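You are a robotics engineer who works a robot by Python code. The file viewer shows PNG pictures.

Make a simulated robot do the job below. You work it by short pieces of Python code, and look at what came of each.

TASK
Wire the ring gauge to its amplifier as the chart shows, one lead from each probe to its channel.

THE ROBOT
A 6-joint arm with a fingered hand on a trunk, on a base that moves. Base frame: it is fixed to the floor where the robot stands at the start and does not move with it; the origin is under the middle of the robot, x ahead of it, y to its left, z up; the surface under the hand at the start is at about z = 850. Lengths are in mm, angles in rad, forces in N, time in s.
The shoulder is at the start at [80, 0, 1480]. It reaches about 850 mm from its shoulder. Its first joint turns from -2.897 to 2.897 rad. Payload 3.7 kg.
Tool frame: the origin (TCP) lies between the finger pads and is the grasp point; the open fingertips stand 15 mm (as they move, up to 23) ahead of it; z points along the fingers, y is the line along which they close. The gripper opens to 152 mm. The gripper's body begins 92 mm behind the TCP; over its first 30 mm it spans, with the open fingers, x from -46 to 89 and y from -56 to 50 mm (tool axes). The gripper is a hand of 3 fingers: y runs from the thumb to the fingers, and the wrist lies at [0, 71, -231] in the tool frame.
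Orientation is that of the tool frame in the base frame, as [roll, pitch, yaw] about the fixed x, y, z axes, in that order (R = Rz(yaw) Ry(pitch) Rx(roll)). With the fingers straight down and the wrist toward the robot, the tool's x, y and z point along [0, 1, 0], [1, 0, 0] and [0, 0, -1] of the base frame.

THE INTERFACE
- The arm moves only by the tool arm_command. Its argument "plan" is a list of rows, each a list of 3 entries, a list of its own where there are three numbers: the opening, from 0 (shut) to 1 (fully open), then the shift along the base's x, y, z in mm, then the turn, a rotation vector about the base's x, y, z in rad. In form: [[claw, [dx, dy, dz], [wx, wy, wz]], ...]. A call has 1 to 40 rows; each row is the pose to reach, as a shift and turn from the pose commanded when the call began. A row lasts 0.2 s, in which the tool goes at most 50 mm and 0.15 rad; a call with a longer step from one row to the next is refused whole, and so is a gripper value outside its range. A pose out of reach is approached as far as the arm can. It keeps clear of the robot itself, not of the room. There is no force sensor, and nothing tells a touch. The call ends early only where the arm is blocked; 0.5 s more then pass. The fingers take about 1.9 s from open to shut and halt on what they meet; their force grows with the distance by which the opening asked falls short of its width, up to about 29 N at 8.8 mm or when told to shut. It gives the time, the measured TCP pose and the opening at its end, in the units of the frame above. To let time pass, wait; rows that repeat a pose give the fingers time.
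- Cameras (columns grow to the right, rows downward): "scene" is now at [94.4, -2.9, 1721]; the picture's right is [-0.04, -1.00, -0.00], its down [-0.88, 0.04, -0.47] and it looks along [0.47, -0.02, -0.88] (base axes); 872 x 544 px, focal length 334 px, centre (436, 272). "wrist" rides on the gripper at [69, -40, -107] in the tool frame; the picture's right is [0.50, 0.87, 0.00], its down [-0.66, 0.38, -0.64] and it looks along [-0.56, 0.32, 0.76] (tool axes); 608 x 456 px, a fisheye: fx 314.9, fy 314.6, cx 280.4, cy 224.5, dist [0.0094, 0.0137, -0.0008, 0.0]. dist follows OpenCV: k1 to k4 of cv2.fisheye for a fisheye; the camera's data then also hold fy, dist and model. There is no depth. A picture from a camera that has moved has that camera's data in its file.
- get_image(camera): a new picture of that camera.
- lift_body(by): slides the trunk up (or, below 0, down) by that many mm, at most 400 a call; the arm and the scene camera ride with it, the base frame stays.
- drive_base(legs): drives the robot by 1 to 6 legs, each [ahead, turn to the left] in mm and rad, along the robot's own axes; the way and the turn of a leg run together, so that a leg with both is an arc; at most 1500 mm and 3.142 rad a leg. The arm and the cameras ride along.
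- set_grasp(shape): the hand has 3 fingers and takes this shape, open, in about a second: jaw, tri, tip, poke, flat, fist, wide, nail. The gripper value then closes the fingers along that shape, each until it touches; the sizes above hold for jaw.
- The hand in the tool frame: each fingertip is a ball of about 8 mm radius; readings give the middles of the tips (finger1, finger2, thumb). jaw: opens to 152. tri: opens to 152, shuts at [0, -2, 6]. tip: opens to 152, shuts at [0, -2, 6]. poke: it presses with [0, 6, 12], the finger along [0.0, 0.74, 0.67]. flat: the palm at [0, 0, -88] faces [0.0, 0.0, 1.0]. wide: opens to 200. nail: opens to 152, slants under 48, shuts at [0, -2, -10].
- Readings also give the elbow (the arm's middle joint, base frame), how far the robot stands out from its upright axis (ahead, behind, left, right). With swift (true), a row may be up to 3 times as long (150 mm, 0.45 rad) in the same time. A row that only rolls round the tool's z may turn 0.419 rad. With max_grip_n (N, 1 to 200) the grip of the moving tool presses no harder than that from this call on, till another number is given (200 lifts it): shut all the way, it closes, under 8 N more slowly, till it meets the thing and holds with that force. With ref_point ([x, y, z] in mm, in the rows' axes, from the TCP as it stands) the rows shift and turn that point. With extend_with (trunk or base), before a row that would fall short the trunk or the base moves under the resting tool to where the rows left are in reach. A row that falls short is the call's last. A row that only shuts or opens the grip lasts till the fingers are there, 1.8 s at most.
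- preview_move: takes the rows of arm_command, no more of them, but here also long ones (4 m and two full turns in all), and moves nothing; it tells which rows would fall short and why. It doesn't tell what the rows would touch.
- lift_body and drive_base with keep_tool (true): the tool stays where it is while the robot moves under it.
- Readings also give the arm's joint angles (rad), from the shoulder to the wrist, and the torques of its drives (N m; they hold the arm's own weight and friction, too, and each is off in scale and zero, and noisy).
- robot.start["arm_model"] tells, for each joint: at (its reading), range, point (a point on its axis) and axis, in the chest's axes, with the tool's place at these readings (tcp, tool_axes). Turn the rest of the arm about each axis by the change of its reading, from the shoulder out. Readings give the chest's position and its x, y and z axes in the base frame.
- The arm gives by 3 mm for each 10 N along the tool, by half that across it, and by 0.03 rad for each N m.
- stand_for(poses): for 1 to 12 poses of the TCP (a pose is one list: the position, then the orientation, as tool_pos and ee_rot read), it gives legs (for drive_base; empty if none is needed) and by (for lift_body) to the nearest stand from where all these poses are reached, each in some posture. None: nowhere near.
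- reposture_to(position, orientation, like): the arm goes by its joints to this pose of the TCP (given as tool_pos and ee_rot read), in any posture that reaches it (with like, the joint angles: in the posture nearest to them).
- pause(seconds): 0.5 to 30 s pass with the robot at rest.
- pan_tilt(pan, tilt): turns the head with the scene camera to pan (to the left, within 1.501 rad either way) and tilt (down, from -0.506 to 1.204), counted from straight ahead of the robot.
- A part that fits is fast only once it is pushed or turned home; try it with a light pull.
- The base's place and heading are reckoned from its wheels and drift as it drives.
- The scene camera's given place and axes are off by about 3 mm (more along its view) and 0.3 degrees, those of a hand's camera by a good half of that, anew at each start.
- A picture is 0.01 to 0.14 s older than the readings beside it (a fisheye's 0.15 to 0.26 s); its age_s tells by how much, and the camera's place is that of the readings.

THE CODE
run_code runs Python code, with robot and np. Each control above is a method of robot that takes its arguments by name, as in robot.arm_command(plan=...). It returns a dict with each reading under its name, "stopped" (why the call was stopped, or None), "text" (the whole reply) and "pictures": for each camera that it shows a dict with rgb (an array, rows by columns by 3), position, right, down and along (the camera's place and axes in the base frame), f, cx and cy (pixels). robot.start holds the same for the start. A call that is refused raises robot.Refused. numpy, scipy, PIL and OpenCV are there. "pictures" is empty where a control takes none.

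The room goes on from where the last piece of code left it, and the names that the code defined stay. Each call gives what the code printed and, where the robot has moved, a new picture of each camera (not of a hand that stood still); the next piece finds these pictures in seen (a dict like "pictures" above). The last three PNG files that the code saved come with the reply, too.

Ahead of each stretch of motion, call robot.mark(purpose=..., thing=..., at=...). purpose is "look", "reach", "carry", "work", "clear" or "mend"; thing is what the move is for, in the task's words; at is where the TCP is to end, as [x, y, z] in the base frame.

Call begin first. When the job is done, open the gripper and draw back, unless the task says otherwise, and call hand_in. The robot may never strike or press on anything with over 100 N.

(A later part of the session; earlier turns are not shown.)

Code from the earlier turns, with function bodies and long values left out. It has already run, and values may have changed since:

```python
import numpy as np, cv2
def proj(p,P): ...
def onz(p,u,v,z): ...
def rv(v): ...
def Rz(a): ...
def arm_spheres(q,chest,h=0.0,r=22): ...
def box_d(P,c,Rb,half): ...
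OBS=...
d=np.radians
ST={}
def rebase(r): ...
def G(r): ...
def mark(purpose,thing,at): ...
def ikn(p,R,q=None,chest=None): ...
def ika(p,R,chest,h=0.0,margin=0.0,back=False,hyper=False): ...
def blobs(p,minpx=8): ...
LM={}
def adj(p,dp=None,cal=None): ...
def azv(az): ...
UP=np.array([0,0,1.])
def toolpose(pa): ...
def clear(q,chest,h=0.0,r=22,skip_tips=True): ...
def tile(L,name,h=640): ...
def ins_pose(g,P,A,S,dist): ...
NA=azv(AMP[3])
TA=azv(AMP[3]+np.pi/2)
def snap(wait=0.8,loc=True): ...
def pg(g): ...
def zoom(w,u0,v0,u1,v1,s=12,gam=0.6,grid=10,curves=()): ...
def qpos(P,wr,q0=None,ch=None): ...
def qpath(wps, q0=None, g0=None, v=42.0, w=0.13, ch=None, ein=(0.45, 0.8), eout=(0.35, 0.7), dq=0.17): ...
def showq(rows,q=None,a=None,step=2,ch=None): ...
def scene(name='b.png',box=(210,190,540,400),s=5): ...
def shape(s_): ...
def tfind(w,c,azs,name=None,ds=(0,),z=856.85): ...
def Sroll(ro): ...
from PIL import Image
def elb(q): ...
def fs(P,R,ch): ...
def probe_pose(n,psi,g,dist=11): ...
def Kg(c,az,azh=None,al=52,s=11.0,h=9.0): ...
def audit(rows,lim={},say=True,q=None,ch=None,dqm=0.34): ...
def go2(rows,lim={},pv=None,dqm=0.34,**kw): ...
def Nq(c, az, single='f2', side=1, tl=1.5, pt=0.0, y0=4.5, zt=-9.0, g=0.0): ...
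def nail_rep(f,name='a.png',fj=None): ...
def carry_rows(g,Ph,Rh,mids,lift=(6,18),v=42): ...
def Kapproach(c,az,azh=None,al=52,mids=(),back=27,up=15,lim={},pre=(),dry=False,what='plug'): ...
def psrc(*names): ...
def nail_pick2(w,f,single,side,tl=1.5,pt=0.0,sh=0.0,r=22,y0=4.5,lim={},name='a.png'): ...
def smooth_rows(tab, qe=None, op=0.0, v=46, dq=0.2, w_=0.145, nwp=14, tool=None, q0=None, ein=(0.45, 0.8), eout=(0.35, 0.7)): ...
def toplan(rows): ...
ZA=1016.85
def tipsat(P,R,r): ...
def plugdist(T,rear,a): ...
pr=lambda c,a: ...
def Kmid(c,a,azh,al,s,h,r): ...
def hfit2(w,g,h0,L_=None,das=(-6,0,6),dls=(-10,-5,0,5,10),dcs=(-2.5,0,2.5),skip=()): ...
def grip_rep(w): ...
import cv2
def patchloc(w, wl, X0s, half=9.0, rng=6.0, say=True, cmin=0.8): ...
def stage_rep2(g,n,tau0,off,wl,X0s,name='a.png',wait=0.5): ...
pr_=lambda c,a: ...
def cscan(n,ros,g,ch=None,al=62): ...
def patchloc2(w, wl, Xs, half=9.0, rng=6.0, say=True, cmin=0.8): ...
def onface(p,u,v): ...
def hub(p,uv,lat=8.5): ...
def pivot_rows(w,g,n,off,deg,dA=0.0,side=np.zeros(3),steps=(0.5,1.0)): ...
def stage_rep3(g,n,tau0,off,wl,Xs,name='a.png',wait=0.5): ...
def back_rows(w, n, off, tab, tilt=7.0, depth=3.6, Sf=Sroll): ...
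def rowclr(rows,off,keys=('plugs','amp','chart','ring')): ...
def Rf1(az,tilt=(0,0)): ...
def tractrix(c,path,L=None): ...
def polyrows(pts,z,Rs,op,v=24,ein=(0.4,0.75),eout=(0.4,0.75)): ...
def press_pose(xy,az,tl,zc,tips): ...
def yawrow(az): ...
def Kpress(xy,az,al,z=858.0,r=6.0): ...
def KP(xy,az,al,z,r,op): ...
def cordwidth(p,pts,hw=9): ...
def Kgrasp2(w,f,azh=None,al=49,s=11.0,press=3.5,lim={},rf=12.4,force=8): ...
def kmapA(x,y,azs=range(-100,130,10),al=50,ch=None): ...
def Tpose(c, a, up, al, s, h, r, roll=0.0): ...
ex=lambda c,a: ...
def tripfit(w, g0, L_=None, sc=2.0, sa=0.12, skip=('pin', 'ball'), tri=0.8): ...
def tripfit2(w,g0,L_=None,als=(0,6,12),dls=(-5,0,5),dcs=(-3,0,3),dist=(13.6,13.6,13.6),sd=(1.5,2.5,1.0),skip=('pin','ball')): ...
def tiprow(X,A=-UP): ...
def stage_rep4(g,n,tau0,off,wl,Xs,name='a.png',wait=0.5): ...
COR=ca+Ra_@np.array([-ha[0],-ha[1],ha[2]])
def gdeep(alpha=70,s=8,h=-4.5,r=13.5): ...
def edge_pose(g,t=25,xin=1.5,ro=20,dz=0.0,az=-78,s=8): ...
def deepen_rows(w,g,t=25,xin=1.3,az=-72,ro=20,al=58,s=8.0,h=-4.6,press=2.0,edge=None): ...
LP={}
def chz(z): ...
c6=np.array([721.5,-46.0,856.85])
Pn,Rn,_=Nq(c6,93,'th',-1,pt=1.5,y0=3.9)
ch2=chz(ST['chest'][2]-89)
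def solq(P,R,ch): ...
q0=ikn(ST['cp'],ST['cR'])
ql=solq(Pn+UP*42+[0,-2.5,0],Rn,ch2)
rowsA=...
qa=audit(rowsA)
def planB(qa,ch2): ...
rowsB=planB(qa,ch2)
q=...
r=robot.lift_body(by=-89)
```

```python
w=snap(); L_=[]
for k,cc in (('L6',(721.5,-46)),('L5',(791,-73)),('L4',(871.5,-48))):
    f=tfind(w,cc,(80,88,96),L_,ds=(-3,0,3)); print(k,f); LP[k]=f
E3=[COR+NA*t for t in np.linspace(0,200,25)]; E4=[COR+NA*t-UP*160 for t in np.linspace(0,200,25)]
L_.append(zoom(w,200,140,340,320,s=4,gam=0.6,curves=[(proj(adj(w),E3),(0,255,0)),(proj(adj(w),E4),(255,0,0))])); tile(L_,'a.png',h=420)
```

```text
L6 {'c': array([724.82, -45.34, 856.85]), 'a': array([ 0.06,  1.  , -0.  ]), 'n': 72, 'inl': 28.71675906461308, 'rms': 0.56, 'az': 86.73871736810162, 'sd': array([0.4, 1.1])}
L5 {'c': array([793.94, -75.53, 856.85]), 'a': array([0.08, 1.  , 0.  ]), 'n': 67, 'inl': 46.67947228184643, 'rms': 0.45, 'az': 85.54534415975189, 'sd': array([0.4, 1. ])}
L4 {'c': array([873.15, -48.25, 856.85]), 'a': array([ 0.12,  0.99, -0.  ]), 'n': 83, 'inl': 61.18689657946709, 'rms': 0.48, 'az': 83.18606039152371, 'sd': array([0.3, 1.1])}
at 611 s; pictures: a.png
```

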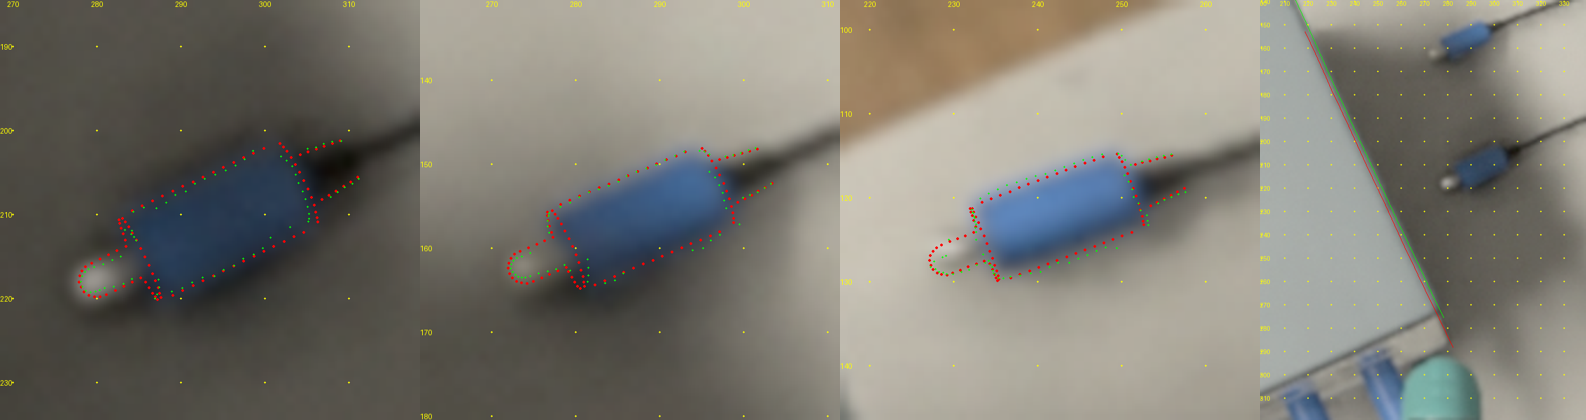

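```python
c6=np.array([723.5,-45.5,856.85]); Pn,Rn,_=Nq(c6,92.5,'th',-1,pt=1.5,y0=3.9); ql=solq(Pn+UP*36+[0,-3,0],Rn,ST['chest'])
rowsB=planB(ikn(ST['cp'],ST['cR']),ST['chest']); go2(rowsB,{'amp':0,'chart':14},max_grip_n=29)
w=snap(); L_=[]; f=tfind(w,c6[:2],(82,87,92),L_,ds=(-3,0,3)); print(f,'cmd-tool',ST['cp']-toolpose(adj(w))[0]); tile(L_,'a.png',h=420); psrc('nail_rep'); print(w['tips'])
```

```text
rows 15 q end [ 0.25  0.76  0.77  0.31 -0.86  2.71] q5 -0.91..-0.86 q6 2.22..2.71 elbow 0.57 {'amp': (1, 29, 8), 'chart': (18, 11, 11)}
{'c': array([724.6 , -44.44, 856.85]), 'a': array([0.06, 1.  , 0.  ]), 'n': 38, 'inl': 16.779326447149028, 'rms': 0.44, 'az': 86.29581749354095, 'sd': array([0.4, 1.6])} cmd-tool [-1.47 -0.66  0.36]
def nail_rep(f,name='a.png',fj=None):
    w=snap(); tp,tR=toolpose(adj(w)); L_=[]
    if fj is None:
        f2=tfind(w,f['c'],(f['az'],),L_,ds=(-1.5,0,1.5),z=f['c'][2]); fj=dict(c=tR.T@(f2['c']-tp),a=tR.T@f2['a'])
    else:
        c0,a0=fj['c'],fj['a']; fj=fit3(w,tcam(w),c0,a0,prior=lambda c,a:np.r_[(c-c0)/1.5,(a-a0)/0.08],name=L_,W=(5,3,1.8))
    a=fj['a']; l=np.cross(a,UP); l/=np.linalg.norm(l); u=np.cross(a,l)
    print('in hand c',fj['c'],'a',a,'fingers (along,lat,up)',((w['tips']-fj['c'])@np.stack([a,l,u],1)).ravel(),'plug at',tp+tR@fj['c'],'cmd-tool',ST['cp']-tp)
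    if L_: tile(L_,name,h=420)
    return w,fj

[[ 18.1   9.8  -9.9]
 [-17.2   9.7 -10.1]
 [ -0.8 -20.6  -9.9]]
at 614 s; pictures: scene, wrist, a.png
```

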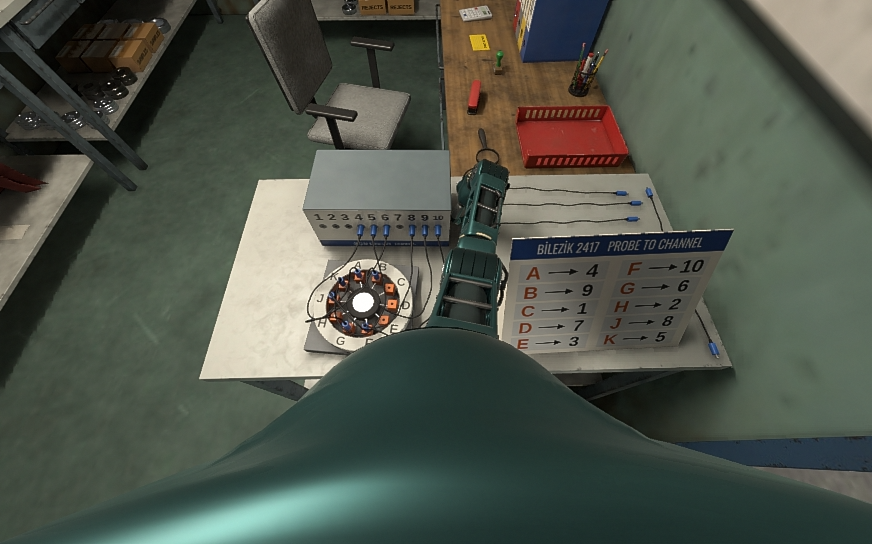

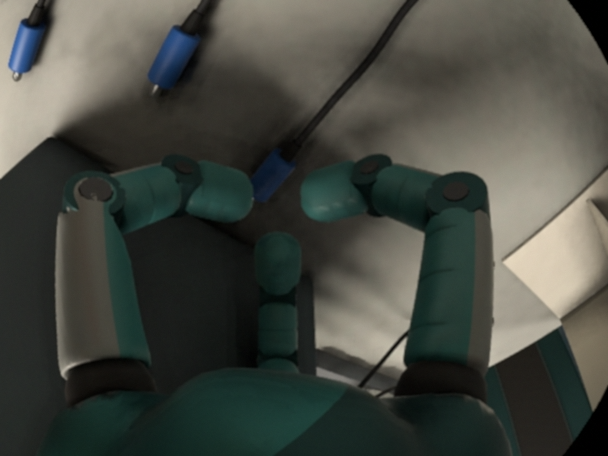

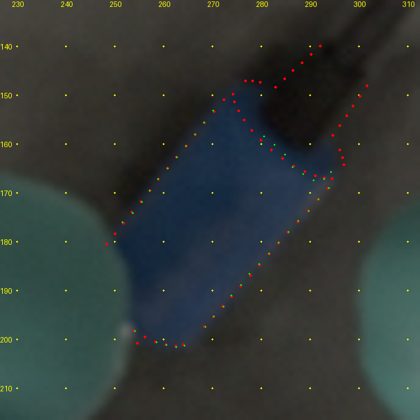

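```python
f_=dict(f); f_['az']=90.3
w,fj=nail_pick2(w,f_,'th',-1,pt=2.5,sh=0.6,r=20.5,y0=3.9,lim={'amp':-2,'chart':14})
```

```text
rows 4 q end [ 0.25  0.82  0.49  0.36 -0.65  2.67] q5 -0.77..-0.65 q6 2.67..2.73 elbow 1.16 {'amp': (0, 29, 0), 'chart': (21, 10, 0), 'table': (24, 19, 2)}
in hand c [-3.33 -4.72 -8.88] a [-0.99 -0.13  0.05] fingers (along,lat,up) [-19.32  10.01   0.64   7.95  13.12   2.53  -1.6  -13.22   0.64] plug at [723.74 -43.59 856.85] cmd-tool [0.16 1.21 0.23]
at 616 s; pictures: scene, wrist, a.png
```

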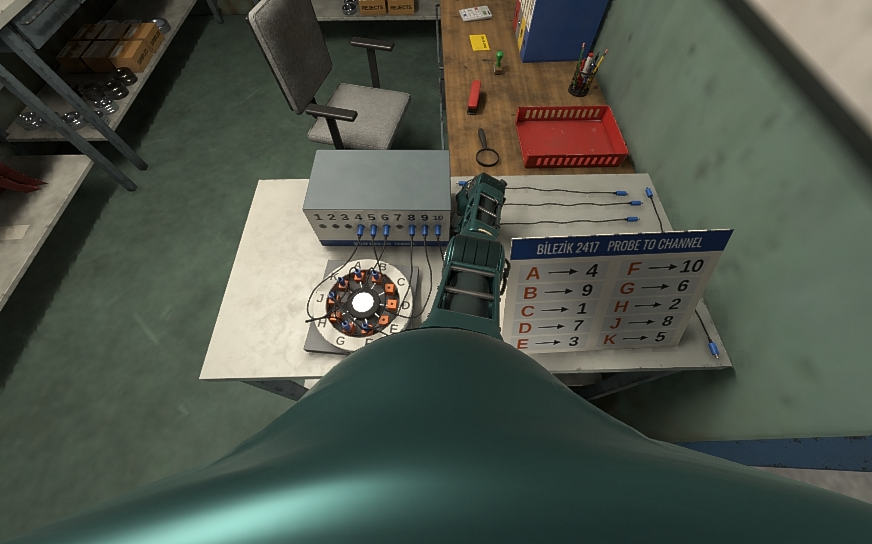

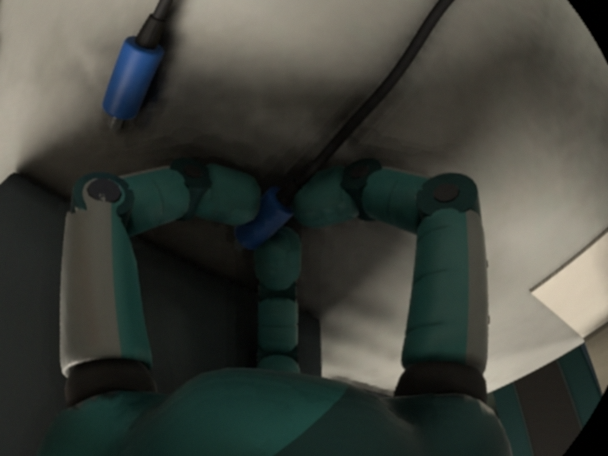

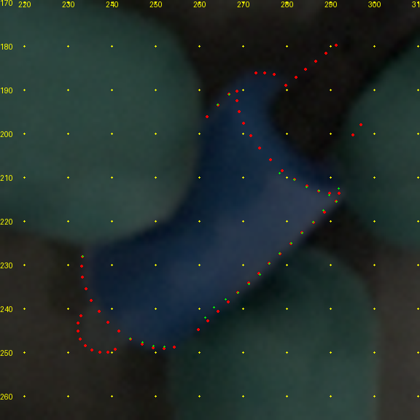

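```python
tp,tR=toolpose(adj(w)); a_w=tR@fj['a']; az0=np.degrees(np.arctan2(a_w[1],a_w[0])); print(az0)
def setpose(fj,tR,az0,c,az,tl=0.0):
    R=rv(azv(d(az))*d(tl))@Rz(d(az-az0))@tR; return np.array(c,float)-R@fj['c'],R
for c_ in ((732,172,ZA),(725,160,ZA)):
  for az_ in (25,35):
    for tl in (0,-8,8):
        P,R=setpose(fj,tR,az0,c_,az_,tl); print(c_,az_,tl,fs(P,R,ST['chest']))
```

```text
82.67977859599384
(732, 172, 1016.85) 25 0 [-0.3   0.92  0.92 -0.67 -1.54 -1.93] (-18, 'amp', 17)
(732, 172, 1016.85) 25 -8 [-0.35  0.89  0.92 -0.82 -1.53 -1.89] (-20, 'amp', 17)
(732, 172, 1016.85) 25 8 [-0.24  0.95  0.88 -0.52 -1.55 -1.96] (-19, 'amp', 22)
(732, 172, 1016.85) 35 0 [-0.28  0.86  1.03 -0.61 -1.48 -2.11] (-18, 'amp', 17)
(732, 172, 1016.85) 35 -8 [-0.34  0.82  1.07 -0.75 -1.45 -2.08] (-20, 'amp', 17)
(732, 172, 1016.85) 35 8 [-0.23  0.92  0.94 -0.46 -1.5  -2.13] (-19, 'amp', 22)
(725, 160, 1016.85) 25 0 [-0.28  0.87  1.01 -0.67 -1.57 -1.98] (-18, 'amp', 17)
(725, 160, 1016.85) 25 -8 [-0.34  0.85  1.01 -0.81 -1.55 -1.94] (-20, 'amp', 17)
(725, 160, 1016.85) 25 8 [-0.22  0.91  0.97 -0.52 -1.58 -2.  ] (-19, 'amp', 22)
(725, 160, 1016.85) 35 0 [-0.27  0.83  1.1  -0.6  -1.51 -2.15] (-18, 'amp', 17)
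(725, 160, 1016.85) 35 -8 [-0.32  0.78  1.15 -0.74 -1.47 -2.12] (-20, 'amp', 17)
(725, 160, 1016.85) 35 8 [-0.21  0.88  1.03 -0.46 -1.53 -2.17] (-19, 'amp', 22)
at 616 s; pictures: none, as the robot has not moved
```

```python
TAB=[(0.22,(603,-12,1035),0.1,-1.8,2.1),(0.38,(595,30,1075),0,-1.95,1.2),(0.56,(600,60,1088),-0.15,-1.95,0.1),(0.74,(625,95,1085),-0.35,-1.85,-1.0),(0.9,(700,150,1062),-0.55,-1.62,-1.85)]
Ps,Rs=setpose(fj,tR,az0,(730,170,ZA),32); qe=solq(Ps+UP*14,Rs,ST['chest'])
Pa,Ra=ST['cp'].copy(),ST['cR'].copy(); lift=[(Pa+UP*z+[-z*0.15,-min(z*0.15,3),0],Ra,0.0) for z in (7,15,28)]
q1=ikn(*lift[-1][:2]); rows=lift+smooth_rows([(0.05,(690,-48,920),0.27,-1.0,2.72),(0.12,(630,-42,968),0.15,-1.45,2.62)]+TAB,qe,0.0,q0=q1,nwp=20,ein=(0.7,))
showq(rows); audit(rows,{'amp':-6,'table':-3,'chart':15})
```

```text
0 [718. -46. 855.] [ 0.25  0.79  0.59  0.33 -0.71  2.7 ] z [ 0.  0. -1.] 
2 [715. -48. 876.] [ 0.25  0.74  0.78  0.29 -0.84  2.76] z [ 0.  0. -1.] 
4 [702. -47. 888.] [ 0.25  0.57  1.12  0.29 -0.9   2.74] z [ 0.1 -0.  -1. ] 
6 [671. -47. 940.] [ 0.24  0.47  1.48  0.23 -1.15  2.7 ] z [ 0.1 -0.1 -1. ] 
8 [625. -39. 977.] [ 0.19  0.47  1.67  0.14 -1.5   2.57] z [-0.  -0.2 -1. ] 
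10 [ 610.  -27. 1010.] [ 0.12  0.46  1.82  0.12 -1.69  2.37] z [ 0.  -0.4 -0.9] 
12 [ 604.  -14. 1032.] [ 0.06  0.43  1.94  0.1  -1.79  2.14] z [ 0.1 -0.5 -0.9] 
14 [ 600.   -2. 1048.] [ 0.    0.39  2.04  0.08 -1.85  1.9 ] z [ 0.3 -0.6 -0.8] 
16 [ 597.   11. 1061.] [-0.05  0.34  2.13  0.05 -1.91  1.65] z [ 0.4 -0.6 -0.7] 
18 [ 595.   23. 1070.] [-0.09  0.28  2.21  0.02 -1.94  1.39] z [ 0.5 -0.6 -0.6] 
20 [ 595.   33. 1077.] [-0.11  0.22  2.27 -0.01 -1.95  1.11] z [ 0.7 -0.5 -0.5] 
22 [ 596.   41. 1082.] [-0.11  0.17  2.31 -0.05 -1.95  0.81] z [ 0.8 -0.4 -0.4] 
24 [ 597.   49. 1086.] [-0.1   0.14  2.34 -0.09 -1.95  0.5 ] z [ 0.9 -0.3 -0.4] 
26 [ 599.   57. 1088.] [-0.08  0.12  2.35 -0.14 -1.95  0.19] z [ 0.9 -0.2 -0.3] 
28 [ 603.   66. 1088.] [-0.06  0.13  2.35 -0.19 -1.94 -0.13] z [ 0.9 -0.1 -0.3] 
30 [ 608.   75. 1087.] [-0.05  0.14  2.33 -0.24 -1.92 -0.44] z [ 0.9  0.1 -0.4] 
32 [ 616.   85. 1086.] [-0.05  0.18  2.3  -0.3  -1.89 -0.74] z [ 0.9  0.2 -0.4] 
34 [ 626.   96. 1085.] [-0.06  0.23  2.25 -0.35 -1.85 -1.02] z [ 0.8  0.3 -0.5] 
36 [ 643.  110. 1081.] [-0.09  0.31  2.16 -0.41 -1.79 -1.29] z [ 0.7  0.3 -0.6] 
38 [ 666.  126. 1076.] [-0.14  0.4   2.02 -0.47 -1.72 -1.53] z [ 0.6  0.3 -0.7] 
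40 [ 689.  142. 1068.] [-0.19  0.51  1.85 -0.52 -1.65 -1.75] z [ 0.5  0.3 -0.8] 
42 [ 709.  158. 1053.] [-0.24  0.62  1.62 -0.58 -1.59 -1.94] z [ 0.4  0.2 -0.9] 
44 [ 724.  169. 1030.] [-0.28  0.79  1.25 -0.62 -1.55 -2.07] z [ 0.2  0.1 -1. ] 
46 [ 725.  172. 1022.] [-0.29  0.88  1.05 -0.63 -1.54 -2.09] z [ 0.1  0.  -1. ] 
rows 47 q end [-0.29  0.88  1.05 -0.63 -1.54 -2.09] q5 -1.95..-0.71 q6 -2.09..2.76 elbow 0.50 {'amp': (-4, 17, 46), 'chart': (15, 11, 4), 'plugs': (28, 29, 5)}
at 616 s; pictures: none, as the robot has not moved
```

```python
lift=[(Pa+UP*z+[-z*0.15,-min(z*0.1,1.5),0],Ra,0.0) for z in (7,15,28)]; q1=ikn(*lift[-1][:2])
rows=lift+smooth_rows([(0.05,(690,-45.5,922),0.23,-1.04,2.76),(0.12,(630,-42,968),0.14,-1.45,2.62)]+TAB,qe,0.0,q0=q1,nwp=20,ein=(0.7,))
q=ST['q']; o=[]
for P,R,_ in rows[:10]: q=ikn(P,R,q); c_=clear(q,ST['chest'],ST['h'],r=16); o.append((c_['amp'][0],c_['chart'][0]))
print(o); mark('carry',"spare lead's plug onto the amplifier's top",Ps)
go2(rows,{'amp':-6,'table':-3,'chart':17},max_grip_n=5)
w,fj=nail_rep(f,fj=fj); s_=scene('b.png',box=(290,130,680,380),s=4)
```

```text
[(2, 19), (3, 19), (3, 19), (3, 19), (2, 19), (2, 23), (14, 34), (23, 50), (12, 65), (11, 81)]
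rows 47 q end [-0.29  0.88  1.05 -0.63 -1.54 -2.09] q5 -1.95..-0.71 q6 -2.09..2.76 elbow 0.50 {'amp': (-4, 17, 46), 'chart': (19, 10, 0), 'plugs': (27, 29, 5)}
in hand c [-3.55 -4.91 -7.15] a [-0.99 -0.12  0.07] fingers (along,lat,up) [-18.29  10.29   2.84   7.69  14.68   3.51  -2.3  -12.96   1.59] plug at [ 728.59  168.3  1029.26] cmd-tool [ 1.81  1.7  -0.17]
at 627 s; pictures: scene, wrist, a.png, b.png
```

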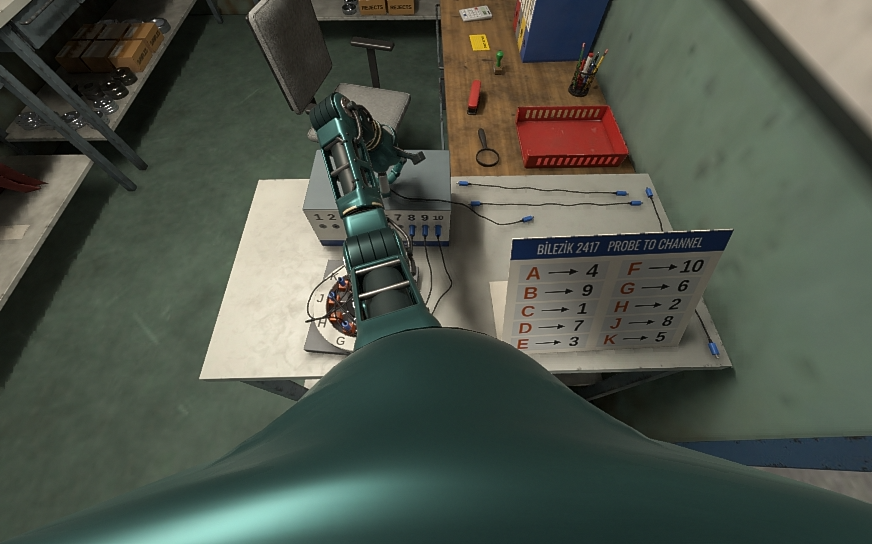

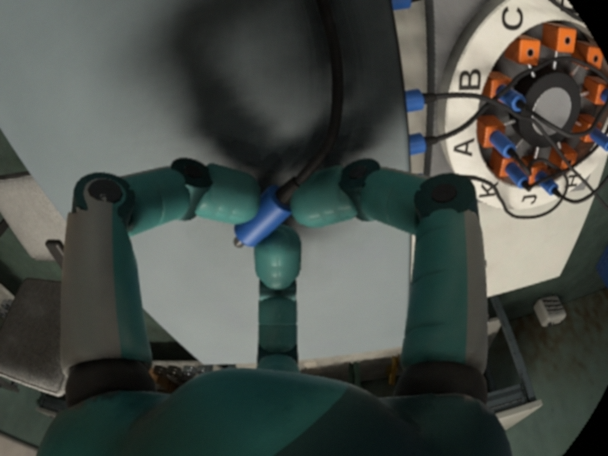

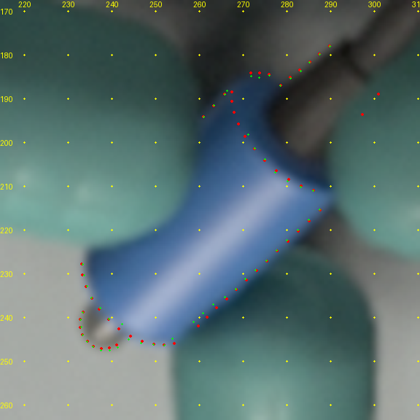

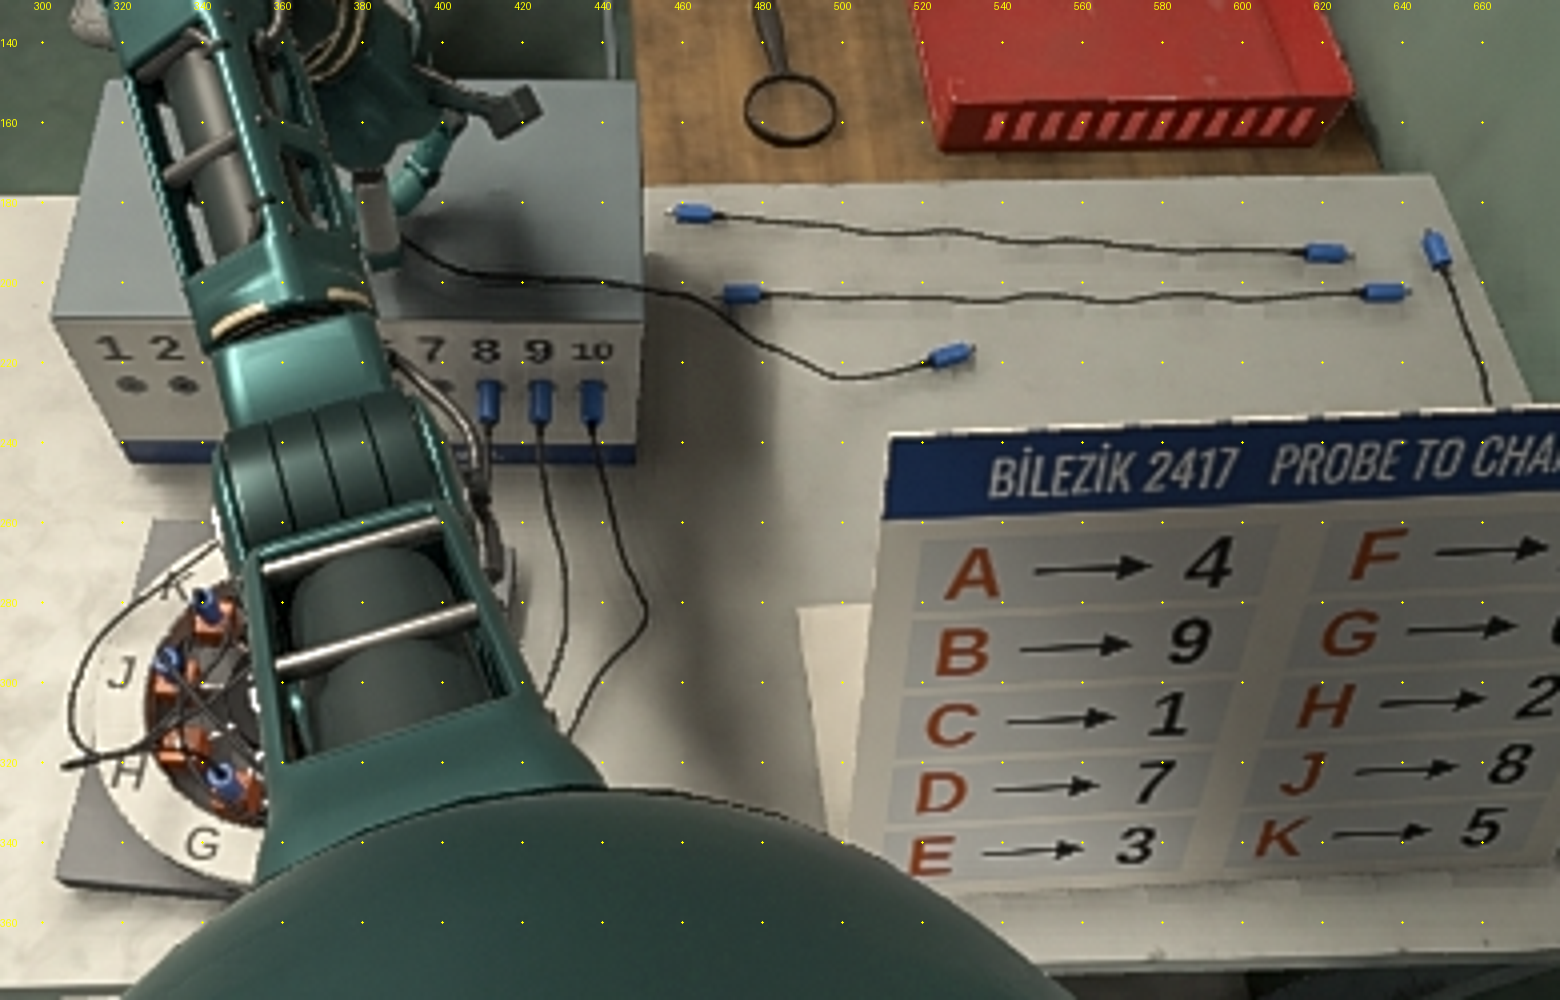

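```python
tp,tR=toolpose(adj(w)); cw=tp+tR@fj['c']; Pa,Ra=ST['cp'].copy(),ST['cR'].copy(); D=np.array([718,176,ZA-0.3])-cw
rows=[(Pa+D*[0.6,0.6,0.35],Ra,0.0),(Pa+D*[1,1,0.8],Ra,0.0),(Pa+D,Ra,0.0)]
mark('carry',"spare lead's plug onto the amplifier's top",Pa+D); go2(rows,{'amp':-22},max_grip_n=5)
mark('clear',"spare lead's plug on the amplifier's top",Pa+D+UP*18); go2([(Pa+D,Ra,G(24)),(Pa+D+UP*7,Ra,G(24)),(Pa+D+UP*18,Ra,G(30))],{'amp':-22},max_grip_n=29)
r=robot.lift_body(by=48); rebase(r); shape('jaw'); print(ST['chest'],ST['cp']-ST['p'])
w=snap(); o=[(onz(adj(w),*c_,ZA),a_) for c_,a_ in blobs(adj(w),25) if a_>400]; print(o)
```

```text
rows 3 q end [-0.3   0.84  1.08 -0.63 -1.55 -2.08] q5 -1.55..-1.55 q6 -2.09..-2.08 elbow 1.23 {'amp': (-16, 17, 2)}
rows 3 q end [-0.3   0.85  1.14 -0.63 -1.6  -2.11] q5 -1.60..-1.55 q6 -2.11..-2.08 elbow 1.22 {'amp': (-17, 17, 0)}
t 631.0 p [713.9, 178.7, 1074.2] e [-3.121, 0.051, -2.446] gap 46.6 tips [[26.5, 15.1, -9.9], [-26.1, 15.3, -9.6], [0.3, -30.0, -10.6]] 
  q [-0.302, 0.85, 0.0, 1.14, -0.628, -1.6, -2.115] tau [0.59, 19.71, -0.72, 5.68, -0.71, 0.39, 0.04] chest [64.6, 85.4, 1428.1] stop None
[  64.2   85.3 1428.1] [-0.3  0.  -1.1]
[(array([ 718.74,  178.97, 1016.85]), np.int32(769))]
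at 632 s; pictures: scene, wrist
```

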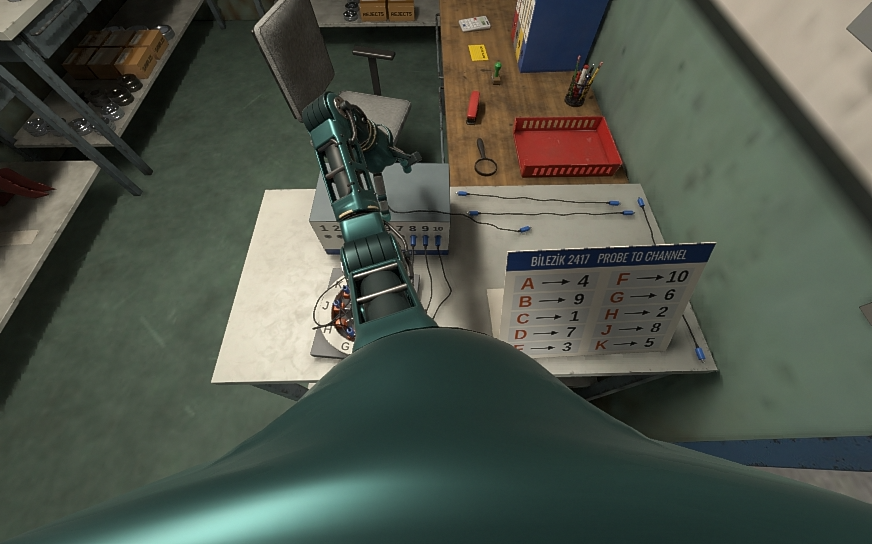

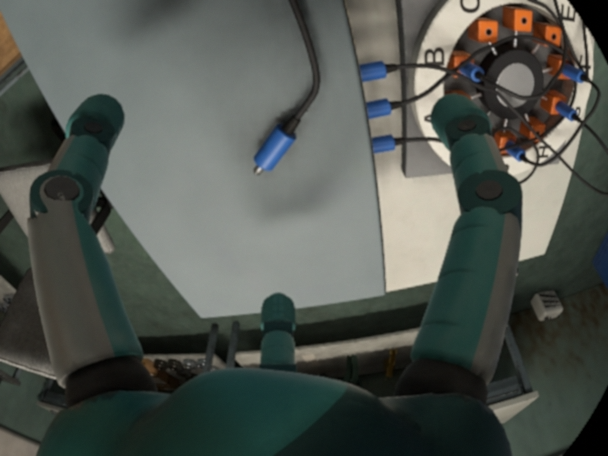

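```python
L_=[]; f=tfind(w,(718.7,179),(30,38,46),L_,ds=(-3,0,3),z=ZA); print(f); tile(L_,'a.png',h=420)
for azh in (f['az'],f['az']-8):
    P,R=Kg(f['c'],f['az'],azh,51); print(azh,fs(P,R,ST['chest']))
rows=Kapproach(f['c'],f['az'],f['az']-4,50,mids=((0.3,(700,168,1092),G(55)),(0.7,(692,160,1082),G(22))),dry=True)
```

```text
{'c': array([ 718.27,  178.98, 1016.85]), 'a': array([0.8, 0.6, 0. ]), 'n': 80, 'inl': 69.00883997688824, 'rms': 0.37, 'az': 36.92764204467235, 'sd': array([0.1, 0.4])}
36.92764204467235 [ 0.08  0.61  1.22  0.78 -1.85  0.25] (1, 'amp', 22)
28.927642044672353 [ 0.05  0.55  1.35  0.77 -1.78  0.4 ] (1, 'amp', 22)
0 [ 714.  178. 1073.] [-0.29  0.83  1.18 -0.61 -1.6  -2.08] z [ 0.1  0.1 -1. ] 
2 [ 715.  174. 1073.] [-0.24  0.73  1.36 -0.53 -1.62 -1.94] z [ 0.2  0.2 -1. ] 
4 [ 711.  170. 1081.] [-0.19  0.64  1.54 -0.43 -1.65 -1.77] z [ 0.3  0.3 -0.9] 
6 [ 705.  168. 1091.] [-0.14  0.56  1.69 -0.32 -1.67 -1.58] z [ 0.5  0.4 -0.8] 
8 [ 700.  168. 1093.] [-0.1   0.5   1.75 -0.21 -1.7  -1.37] z [ 0.5  0.5 -0.7] 
10 [ 698.  168. 1086.] [-0.06  0.47  1.75 -0.08 -1.73 -1.15] z [ 0.6  0.5 -0.6] 
12 [ 696.  166. 1082.] [-0.02  0.44  1.75  0.04 -1.76 -0.93] z [ 0.7  0.5 -0.5] 
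14 [ 695.  163. 1080.] [ 0.01  0.42  1.75  0.16 -1.79 -0.71] z [ 0.7  0.5 -0.5] 
16 [ 693.  161. 1081.] [ 0.04  0.41  1.75  0.29 -1.82 -0.48] z [ 0.8  0.5 -0.4] 
18 [ 692.  160. 1082.] [ 0.05  0.41  1.74  0.43 -1.86 -0.24] z [ 0.8  0.5 -0.4] 
20 [ 695.  160. 1077.] [ 0.07  0.44  1.68  0.56 -1.89 -0.01] z [ 0.8  0.4 -0.5] 
22 [ 698.  162. 1069.] [ 0.08  0.49  1.58  0.68 -1.92  0.21] z [ 0.7  0.4 -0.6] 
24 [ 700.  166. 1064.] [ 0.09  0.55  1.48  0.79 -1.95  0.39] z [ 0.7  0.4 -0.6] 
25 [ 700.  167. 1064.] [ 0.09  0.56  1.45  0.81 -1.95  0.43] z [ 0.6  0.4 -0.6] 
rows 26 q end [ 0.09  0.56  1.45  0.81 -1.95  0.43] q5 -1.95..-1.60 q6 -2.08..0.43 elbow 0.78 {'amp': (26, 23, 13)}
at 632 s; pictures: a.png
```

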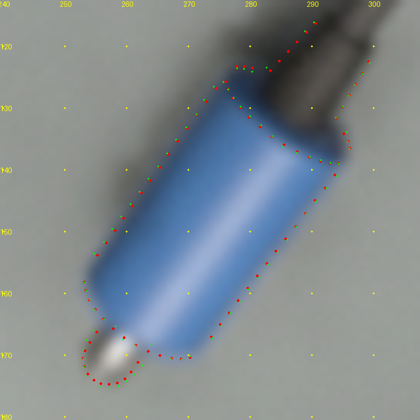

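```python
c=f['c'].copy(); az=f['az']
w,f=Kapproach(c,az,az-4,50,mids=((0.3,(700,168,1092),G(55)),(0.7,(692,160,1082),G(22))),what="spare lead's plug on the amplifier's top")
print(np.round(OBS['amp'][0],1))
for n in ('D','E','C'):
    o=[]
    for psi in range(-140,-20,10):
        P,R=probe_pose(n,psi,gdeep(65,8.5,-3.2),-9.5)[:2]; s=[q for q in ika(P,R,ST['chest'],ST['h'],margin=0.04) if abs(q[3])<2.2 and q[2]>0.2 and elb(q)>0.0 and q[4]<0]
        if s: c_=clear(s[0],ST['chest'],ST['h'],r=18); o.append('%d: p%d c%d a%d q6 %.1f e%.2f'%(psi,c_['plugs'][0],c_['chart'][0],c_['amp'][0],s[0][5],elb(s[0])))
    print(n,' | '.join(o))
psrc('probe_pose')
```

```text
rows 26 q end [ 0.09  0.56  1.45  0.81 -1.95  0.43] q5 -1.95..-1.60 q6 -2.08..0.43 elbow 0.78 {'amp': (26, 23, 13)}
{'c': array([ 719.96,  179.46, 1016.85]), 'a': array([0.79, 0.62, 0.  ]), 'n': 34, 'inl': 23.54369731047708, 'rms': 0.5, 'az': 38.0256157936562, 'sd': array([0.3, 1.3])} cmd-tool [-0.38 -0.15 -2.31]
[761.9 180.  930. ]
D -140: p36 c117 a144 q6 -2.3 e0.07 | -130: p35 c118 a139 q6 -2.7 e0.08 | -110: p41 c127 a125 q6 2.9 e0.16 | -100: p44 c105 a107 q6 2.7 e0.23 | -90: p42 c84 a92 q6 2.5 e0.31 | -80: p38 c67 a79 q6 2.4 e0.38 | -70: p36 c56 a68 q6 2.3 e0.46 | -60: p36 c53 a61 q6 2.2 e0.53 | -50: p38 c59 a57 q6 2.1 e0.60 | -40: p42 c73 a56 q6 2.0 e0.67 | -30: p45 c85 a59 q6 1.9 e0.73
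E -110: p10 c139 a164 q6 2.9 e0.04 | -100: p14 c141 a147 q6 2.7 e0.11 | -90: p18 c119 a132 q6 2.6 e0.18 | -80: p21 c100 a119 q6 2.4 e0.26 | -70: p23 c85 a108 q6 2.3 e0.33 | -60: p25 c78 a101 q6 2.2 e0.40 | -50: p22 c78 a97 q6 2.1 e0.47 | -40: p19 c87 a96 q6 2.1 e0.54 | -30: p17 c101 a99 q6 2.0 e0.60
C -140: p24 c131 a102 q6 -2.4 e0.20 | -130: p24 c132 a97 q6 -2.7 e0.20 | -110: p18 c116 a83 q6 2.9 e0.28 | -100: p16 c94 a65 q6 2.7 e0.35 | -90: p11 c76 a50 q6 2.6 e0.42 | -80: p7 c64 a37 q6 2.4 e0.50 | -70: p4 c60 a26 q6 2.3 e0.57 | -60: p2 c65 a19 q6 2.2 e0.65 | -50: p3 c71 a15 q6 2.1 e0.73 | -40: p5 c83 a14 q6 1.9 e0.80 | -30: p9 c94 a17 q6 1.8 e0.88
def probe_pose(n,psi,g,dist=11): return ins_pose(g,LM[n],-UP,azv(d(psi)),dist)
at 638 s; pictures: scene, wrist, a.png
```

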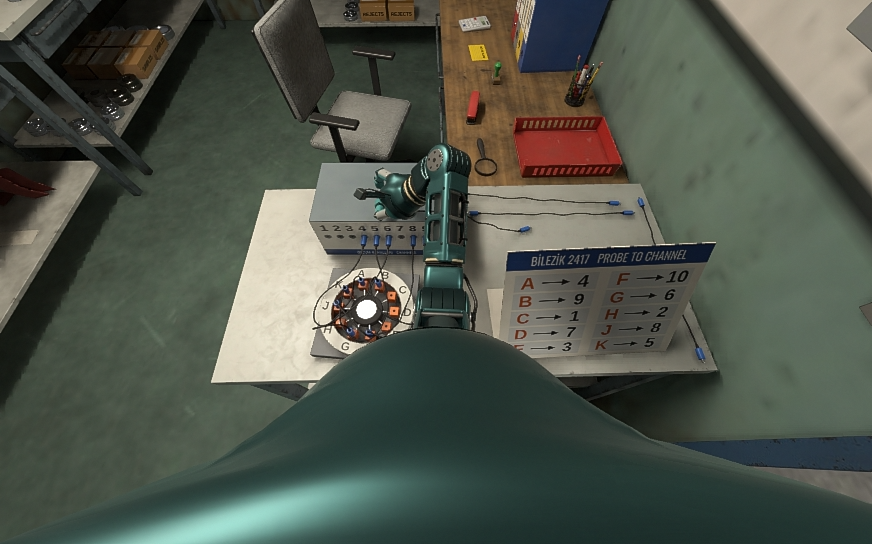

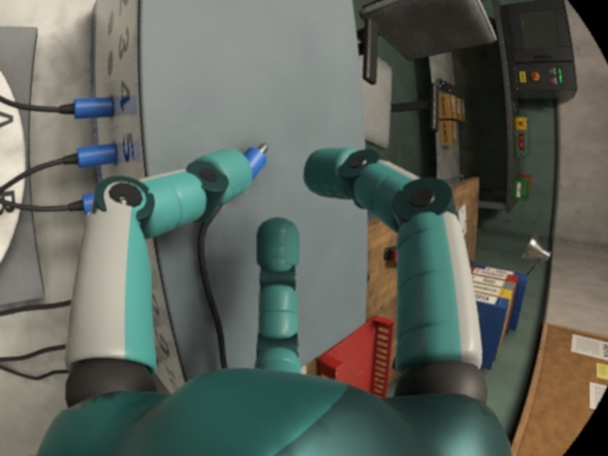

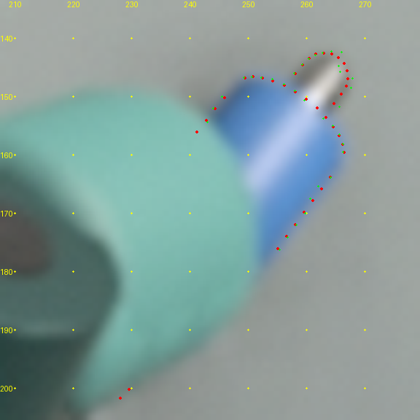

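```python
f['c'][:2]=(719.3,179.3); f['az']=37.4
w,f2,g=Kgrasp2(w,f,azh=34,al=51,s=10.5,press=3.5,rf=13.8,force=7,lim={'amp':-12}); pg(g)
def dscan(n,ros,ch=None,gd=gdeep(64,8.5,-3.2)):
    ch=ST['chest'] if ch is None else ch
    for ro in ros:
        o=[]
        for dist,r in ((5,14.5),(-9.5,14.5),(-9.5,18.5)):
            P,R=ins_pose(gd,LM[n],NA,Sroll(ro),dist); s=[q for q in ika(P,R,ch,ST['h'],margin=0.04) if abs(q[3])<2.2 and q[2]>0.2 and elb(q)>0.0 and q[4]<0]
            if not s: o.append('--'); continue
            c_=clear(s[0],ch,ST['h'],r=r); o.append('p%d/%d c%d r%d/%d'%(*c_['plugs'],c_['chart'][0],*c_['ring'])+(' q %s'%np.round(s[0][3:],2) if dist>0 else ''))
        print(n,ro,' | '.join(o))
dscan('s7',range(-60,70,10))
```

```text
rows 6 q end [ 0.07  0.58  1.25  0.78 -1.81  0.29] q5 -1.91..-1.81 q6 0.29..0.38 elbow 0.95 {'amp': (-3, 22, 4)}
cmd-tool [-0.63  0.65 -3.7 ] c [ 719.41  178.84 1016.85] az 37.8 n 47 rms 0.41 fingers [  4.61  -1.63  18.53  -4.79 -12.88   3.58  -3.01  12.43   3.04] s=8.9 h=3.3
gap 22.2 r [ 9.71 14.65 14.91] z [1.  3.6 4. ] half 12.69
c [-6.45 -4.3   8.89] a [0.57 0.25 0.78] tip [ 6.4   1.34 26.35] rms 0.41 47 alpha 51.2 fing [  4.61  -1.59  18.53  -4.79 -12.88   3.61  -3.01  12.44   3.01]
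s7 -60 p-11/34 c231 r-1/24 q [-0.57 -1.27  1.02] | p-8/32 c237 r7/24 | p-8/32 c236 r6/24
s7 -50 p-1/26 c226 r3/24 q [-0.41 -1.22  0.99] | p1/32 c231 r8/24 | p1/32 c231 r6/24
s7 -40 p3/26 c221 r9/24 q [-0.23 -1.17  0.95] | p2/28 c217 r11/24 | p1/28 c217 r10/24
s7 -30 p6/28 c204 r15/24 q [-0.04 -1.12  0.9 ] | p-2/28 c201 r16/24 | p-4/28 c201 r15/24
s7 -20 p4/28 c183 r22/24 q [ 0.17 -1.07  0.83] | p-5/28 c179 r23/24 | p-8/28 c179 r22/24
s7 -10 p3/28 c157 r30/24 q [ 0.39 -1.04  0.75] | p-7/28 c154 r30/24 | p-9/28 c154 r29/24
s7 0 p4/23 c132 r38/24 q [ 0.62 -1.02  0.65] | p-5/23 c129 r38/24 | p-6/28 c129 r37/24
s7 10 p3/23 c109 r45/24 q [ 0.86 -1.02  0.55] | p-6/23 c106 r46/24 | p-9/23 c106 r45/24
s7 20 p4/23 c87 r45/29 q [ 1.09 -1.04  0.45] | p-5/23 c85 r52/30 | p-8/23 c85 r52/30
s7 30 p6/23 c69 r39/29 q [ 1.31 -1.08  0.36] | p-2/23 c67 r46/30 | p-4/23 c67 r46/30
s7 40 p7/22 c54 r32/29 q [ 1.51 -1.13  0.27] | p2/23 c53 r41/30 | p1/23 c53 r40/30
s7 50 p7/17 c45 r26/29 q [ 1.7  -1.2   0.19] | p6/23 c44 r34/30 | p4/22 c44 r34/30
s7 60 p3/18 c40 r20/29 q [ 1.88 -1.29  0.12] | p1/18 c41 r28/30 | p2/18 c41 r28/30
at 639 s; pictures: scene, wrist, a.png
```

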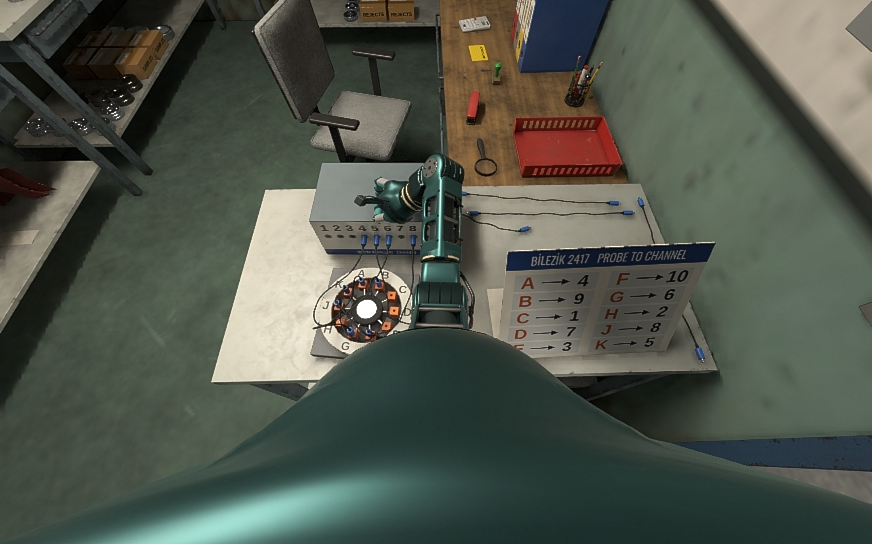

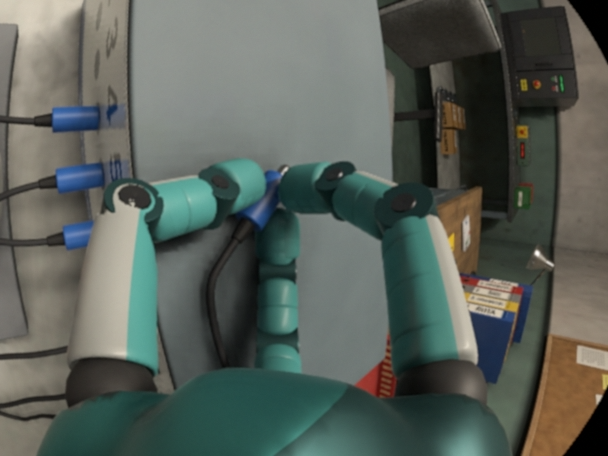

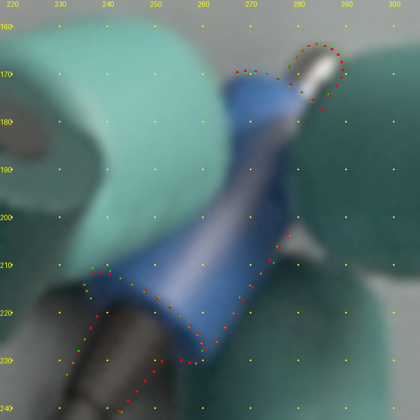

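```python
Ph,Rh=edge_pose(g,t=28,xin=1.0,ro=20,az=-71,dz=8,s=9)
rows=carry_rows(g,Ph,Rh,[(0.25,(712,150,1052)),(0.6,(655,70,1058)),(0.92,(636,18,1040))],lift=(6,16),v=38)
showq(rows); print([tuple(np.round(P+R@(g['c']-g['a']*25))) for P,R,_ in rows[::3]])
mark('carry',"spare lead's plug to the amplifier's top edge for a deeper grip",Ph); go2(rows,{'amp':-3},max_grip_n=7)
def edge_look(g,h0=3.0):
    w=snap(); grip_rep(w); L_=[]; g1=hfit2(w,g,h0,L_,das=(-4,0,4),dls=(-6,0,6),dcs=(-2,0,2)); print('cmd-tool',ST['cp']-toolpose(adj(w))[0])
    E=[COR+TA*t for t in np.linspace(0,330,60)]; E2=[COR+NA*t for t in np.linspace(0,120,25)]
    L_.append(zoom(w,100,130,340,330,s=4,gam=0.7,curves=[(proj(adj(w),E),(0,255,0)),(proj(adj(w),E2),(0,255,0))])); tile(L_,'a.png',h=700); return w,g1
w,g1=edge_look(g)
```

```text
0 [ 717.  178. 1031.] [ 0.07  0.59  1.26  0.78 -1.82  0.3 ] z [ 0.6  0.4 -0.6] 
2 [ 715.  176. 1042.] [ 0.05  0.55  1.4   0.74 -1.81  0.41] z [ 0.7  0.4 -0.6] 
4 [ 703.  164. 1055.] [-0.01  0.41  1.67  0.61 -1.72  0.64] z [ 0.8  0.2 -0.6] 
6 [ 685.  145. 1062.] [-0.07  0.32  1.84  0.47 -1.63  0.87] z [ 0.8 -0.  -0.6] 
8 [ 664.  124. 1062.] [-0.12  0.23  1.95  0.34 -1.54  1.11] z [ 0.8 -0.2 -0.6] 
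10 [ 644.  103. 1064.] [-0.16  0.17  2.03  0.2  -1.45  1.35] z [ 0.7 -0.4 -0.6] 
12 [ 633.   82. 1067.] [-0.19  0.14  2.06  0.06 -1.35  1.59] z [ 0.7 -0.5 -0.5] 
14 [ 627.   62. 1067.] [-0.2   0.13  2.04 -0.08 -1.25  1.84] z [ 0.6 -0.6 -0.6] 
16 [ 623.   45. 1057.] [-0.22  0.13  1.99 -0.24 -1.15  2.11] z [ 0.5 -0.6 -0.6] 
18 [ 640.   38. 1039.] [-0.23  0.19  1.83 -0.38 -1.05  2.36] z [ 0.4 -0.7 -0.6] 
19 [ 650.   39. 1036.] [-0.23  0.22  1.78 -0.41 -1.03  2.4 ] z [ 0.4 -0.7 -0.6] 
[(np.float64(699.0), np.float64(164.0), np.float64(1019.0)), (np.float64(690.0), np.float64(160.0), np.float64(1036.0)), (np.float64(663.0), np.float64(141.0), np.float64(1049.0)), (np.float64(632.0), np.float64(119.0), np.float64(1050.0)), (np.float64(615.0), np.float64(95.0), np.float64(1054.0)), (np.float64(614.0), np.float64(72.0), np.float64(1050.0)), (np.float64(636.0), np.float64(61.0), np.float64(1028.0))]
rows 20 q end [-0.23  0.22  1.78 -0.41 -1.03  2.4 ] q5 -1.85..-1.03 q6 0.30..2.40 elbow 0.52 {'amp': (3, 22, 0)}
gap 16.7 r [12.1  14.74 16.1 ] z [5.6 4.2 5.6] half 13.43
scores [(37.0, 48), (36.5, 48), (36.3, 48), (36.0, 48), (36.0, 48), (36.0, 48)]
c [-6.29 -4.59  9.39] a [0.62 0.26 0.74] tip [ 7.65  1.24 25.93] rms 0.48 49 alpha 47.6 fing [ 10.35  -2.25  17.23  -4.79 -13.19   3.71  -1.69  13.46   2.51]
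   sd [0.8 1. ]
cmd-tool [-1.16 -1.46  0.5 ]
at 644 s; pictures: scene, wrist, a.png
```

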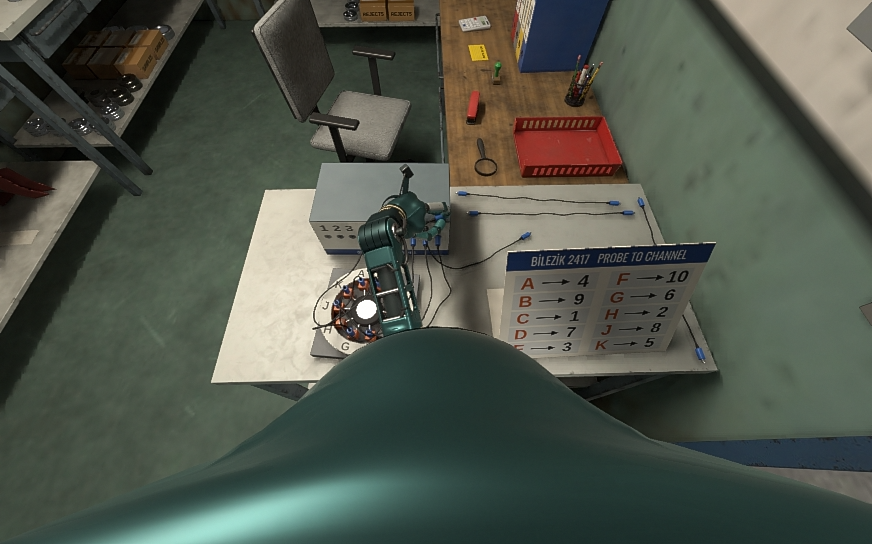

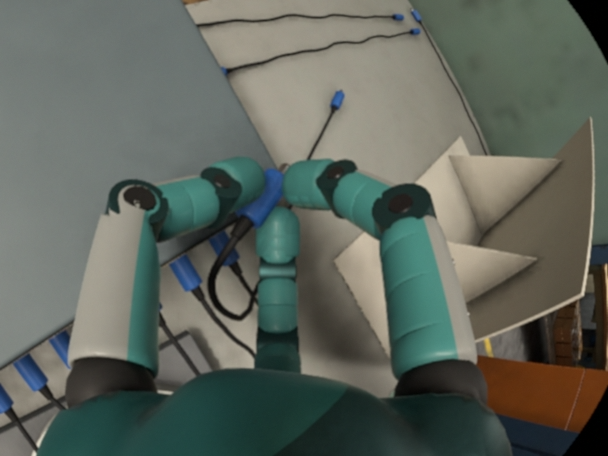

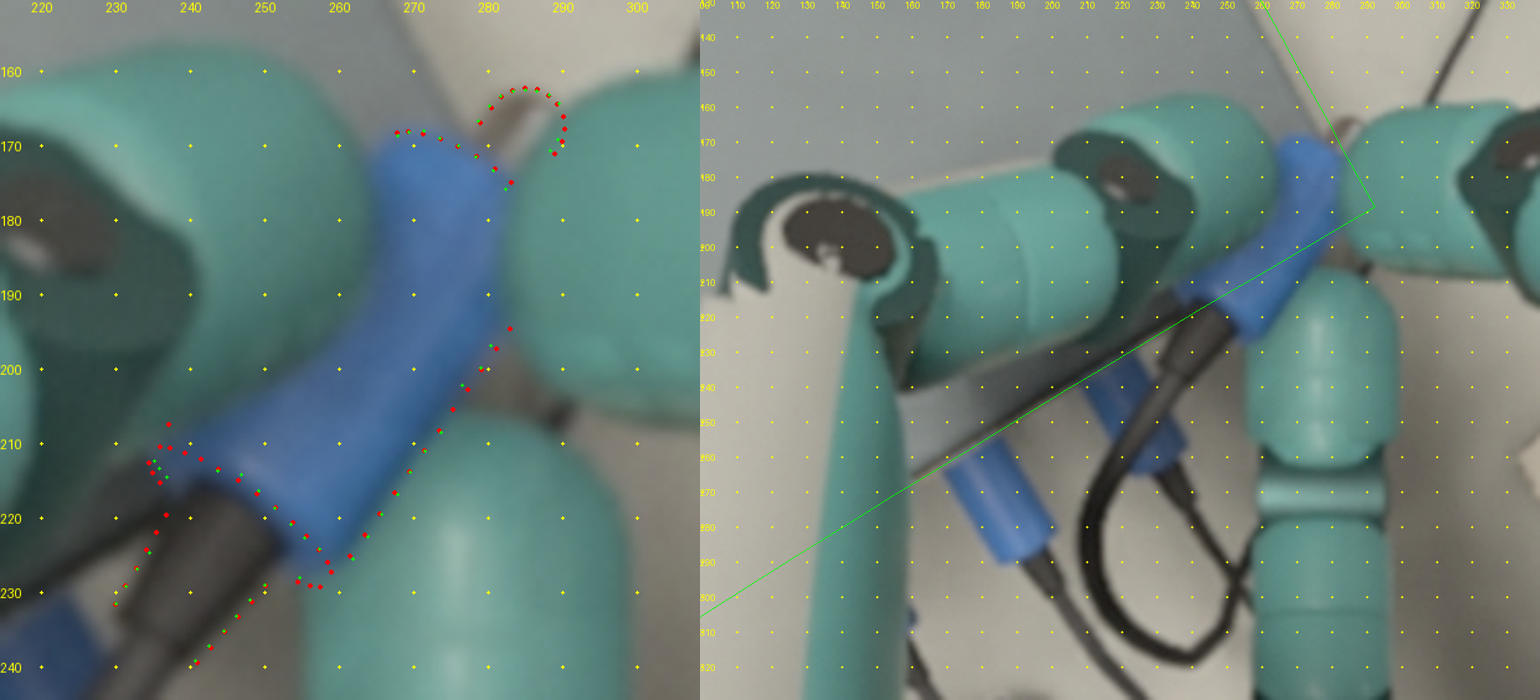

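```python
def edge_prof(w,ts,name='a.png'):
    pa=adj(w); xs=np.arange(-8,8.01,0.1); T=np.arange(0,200,0.25); GX,GT=np.meshgrid(xs,T); X=COR+GX.ravel()[:,None]*NA+GT.ravel()[:,None]*TA; m=proj(pa,X).astype(np.float32)
    I=cv2.remap(w['rgb'],m[:,0].reshape(GX.shape),m[:,1].reshape(GX.shape),cv2.INTER_CUBIC); I=np.ascontiguousarray(np.transpose(I,(1,0,2))[::-1]); I=cv2.resize(I,None,fx=2,fy=2); I=(255*(I/255.)**0.7).astype(np.uint8)
    for x in range(-6,7,2): I[int((8-x)*20),::12]=(0,255,0) if x else (255,0,0)
    I[160,::3]=(255,0,0); Image.fromarray(I).save(name); print('camera',(np.asarray(pa['position'])-COR)@np.stack([NA,TA,UP],1))
edge_prof(w,None)
```

```text
camera [  8.99  90.65 145.09]
at 644 s; pictures: a.png
```

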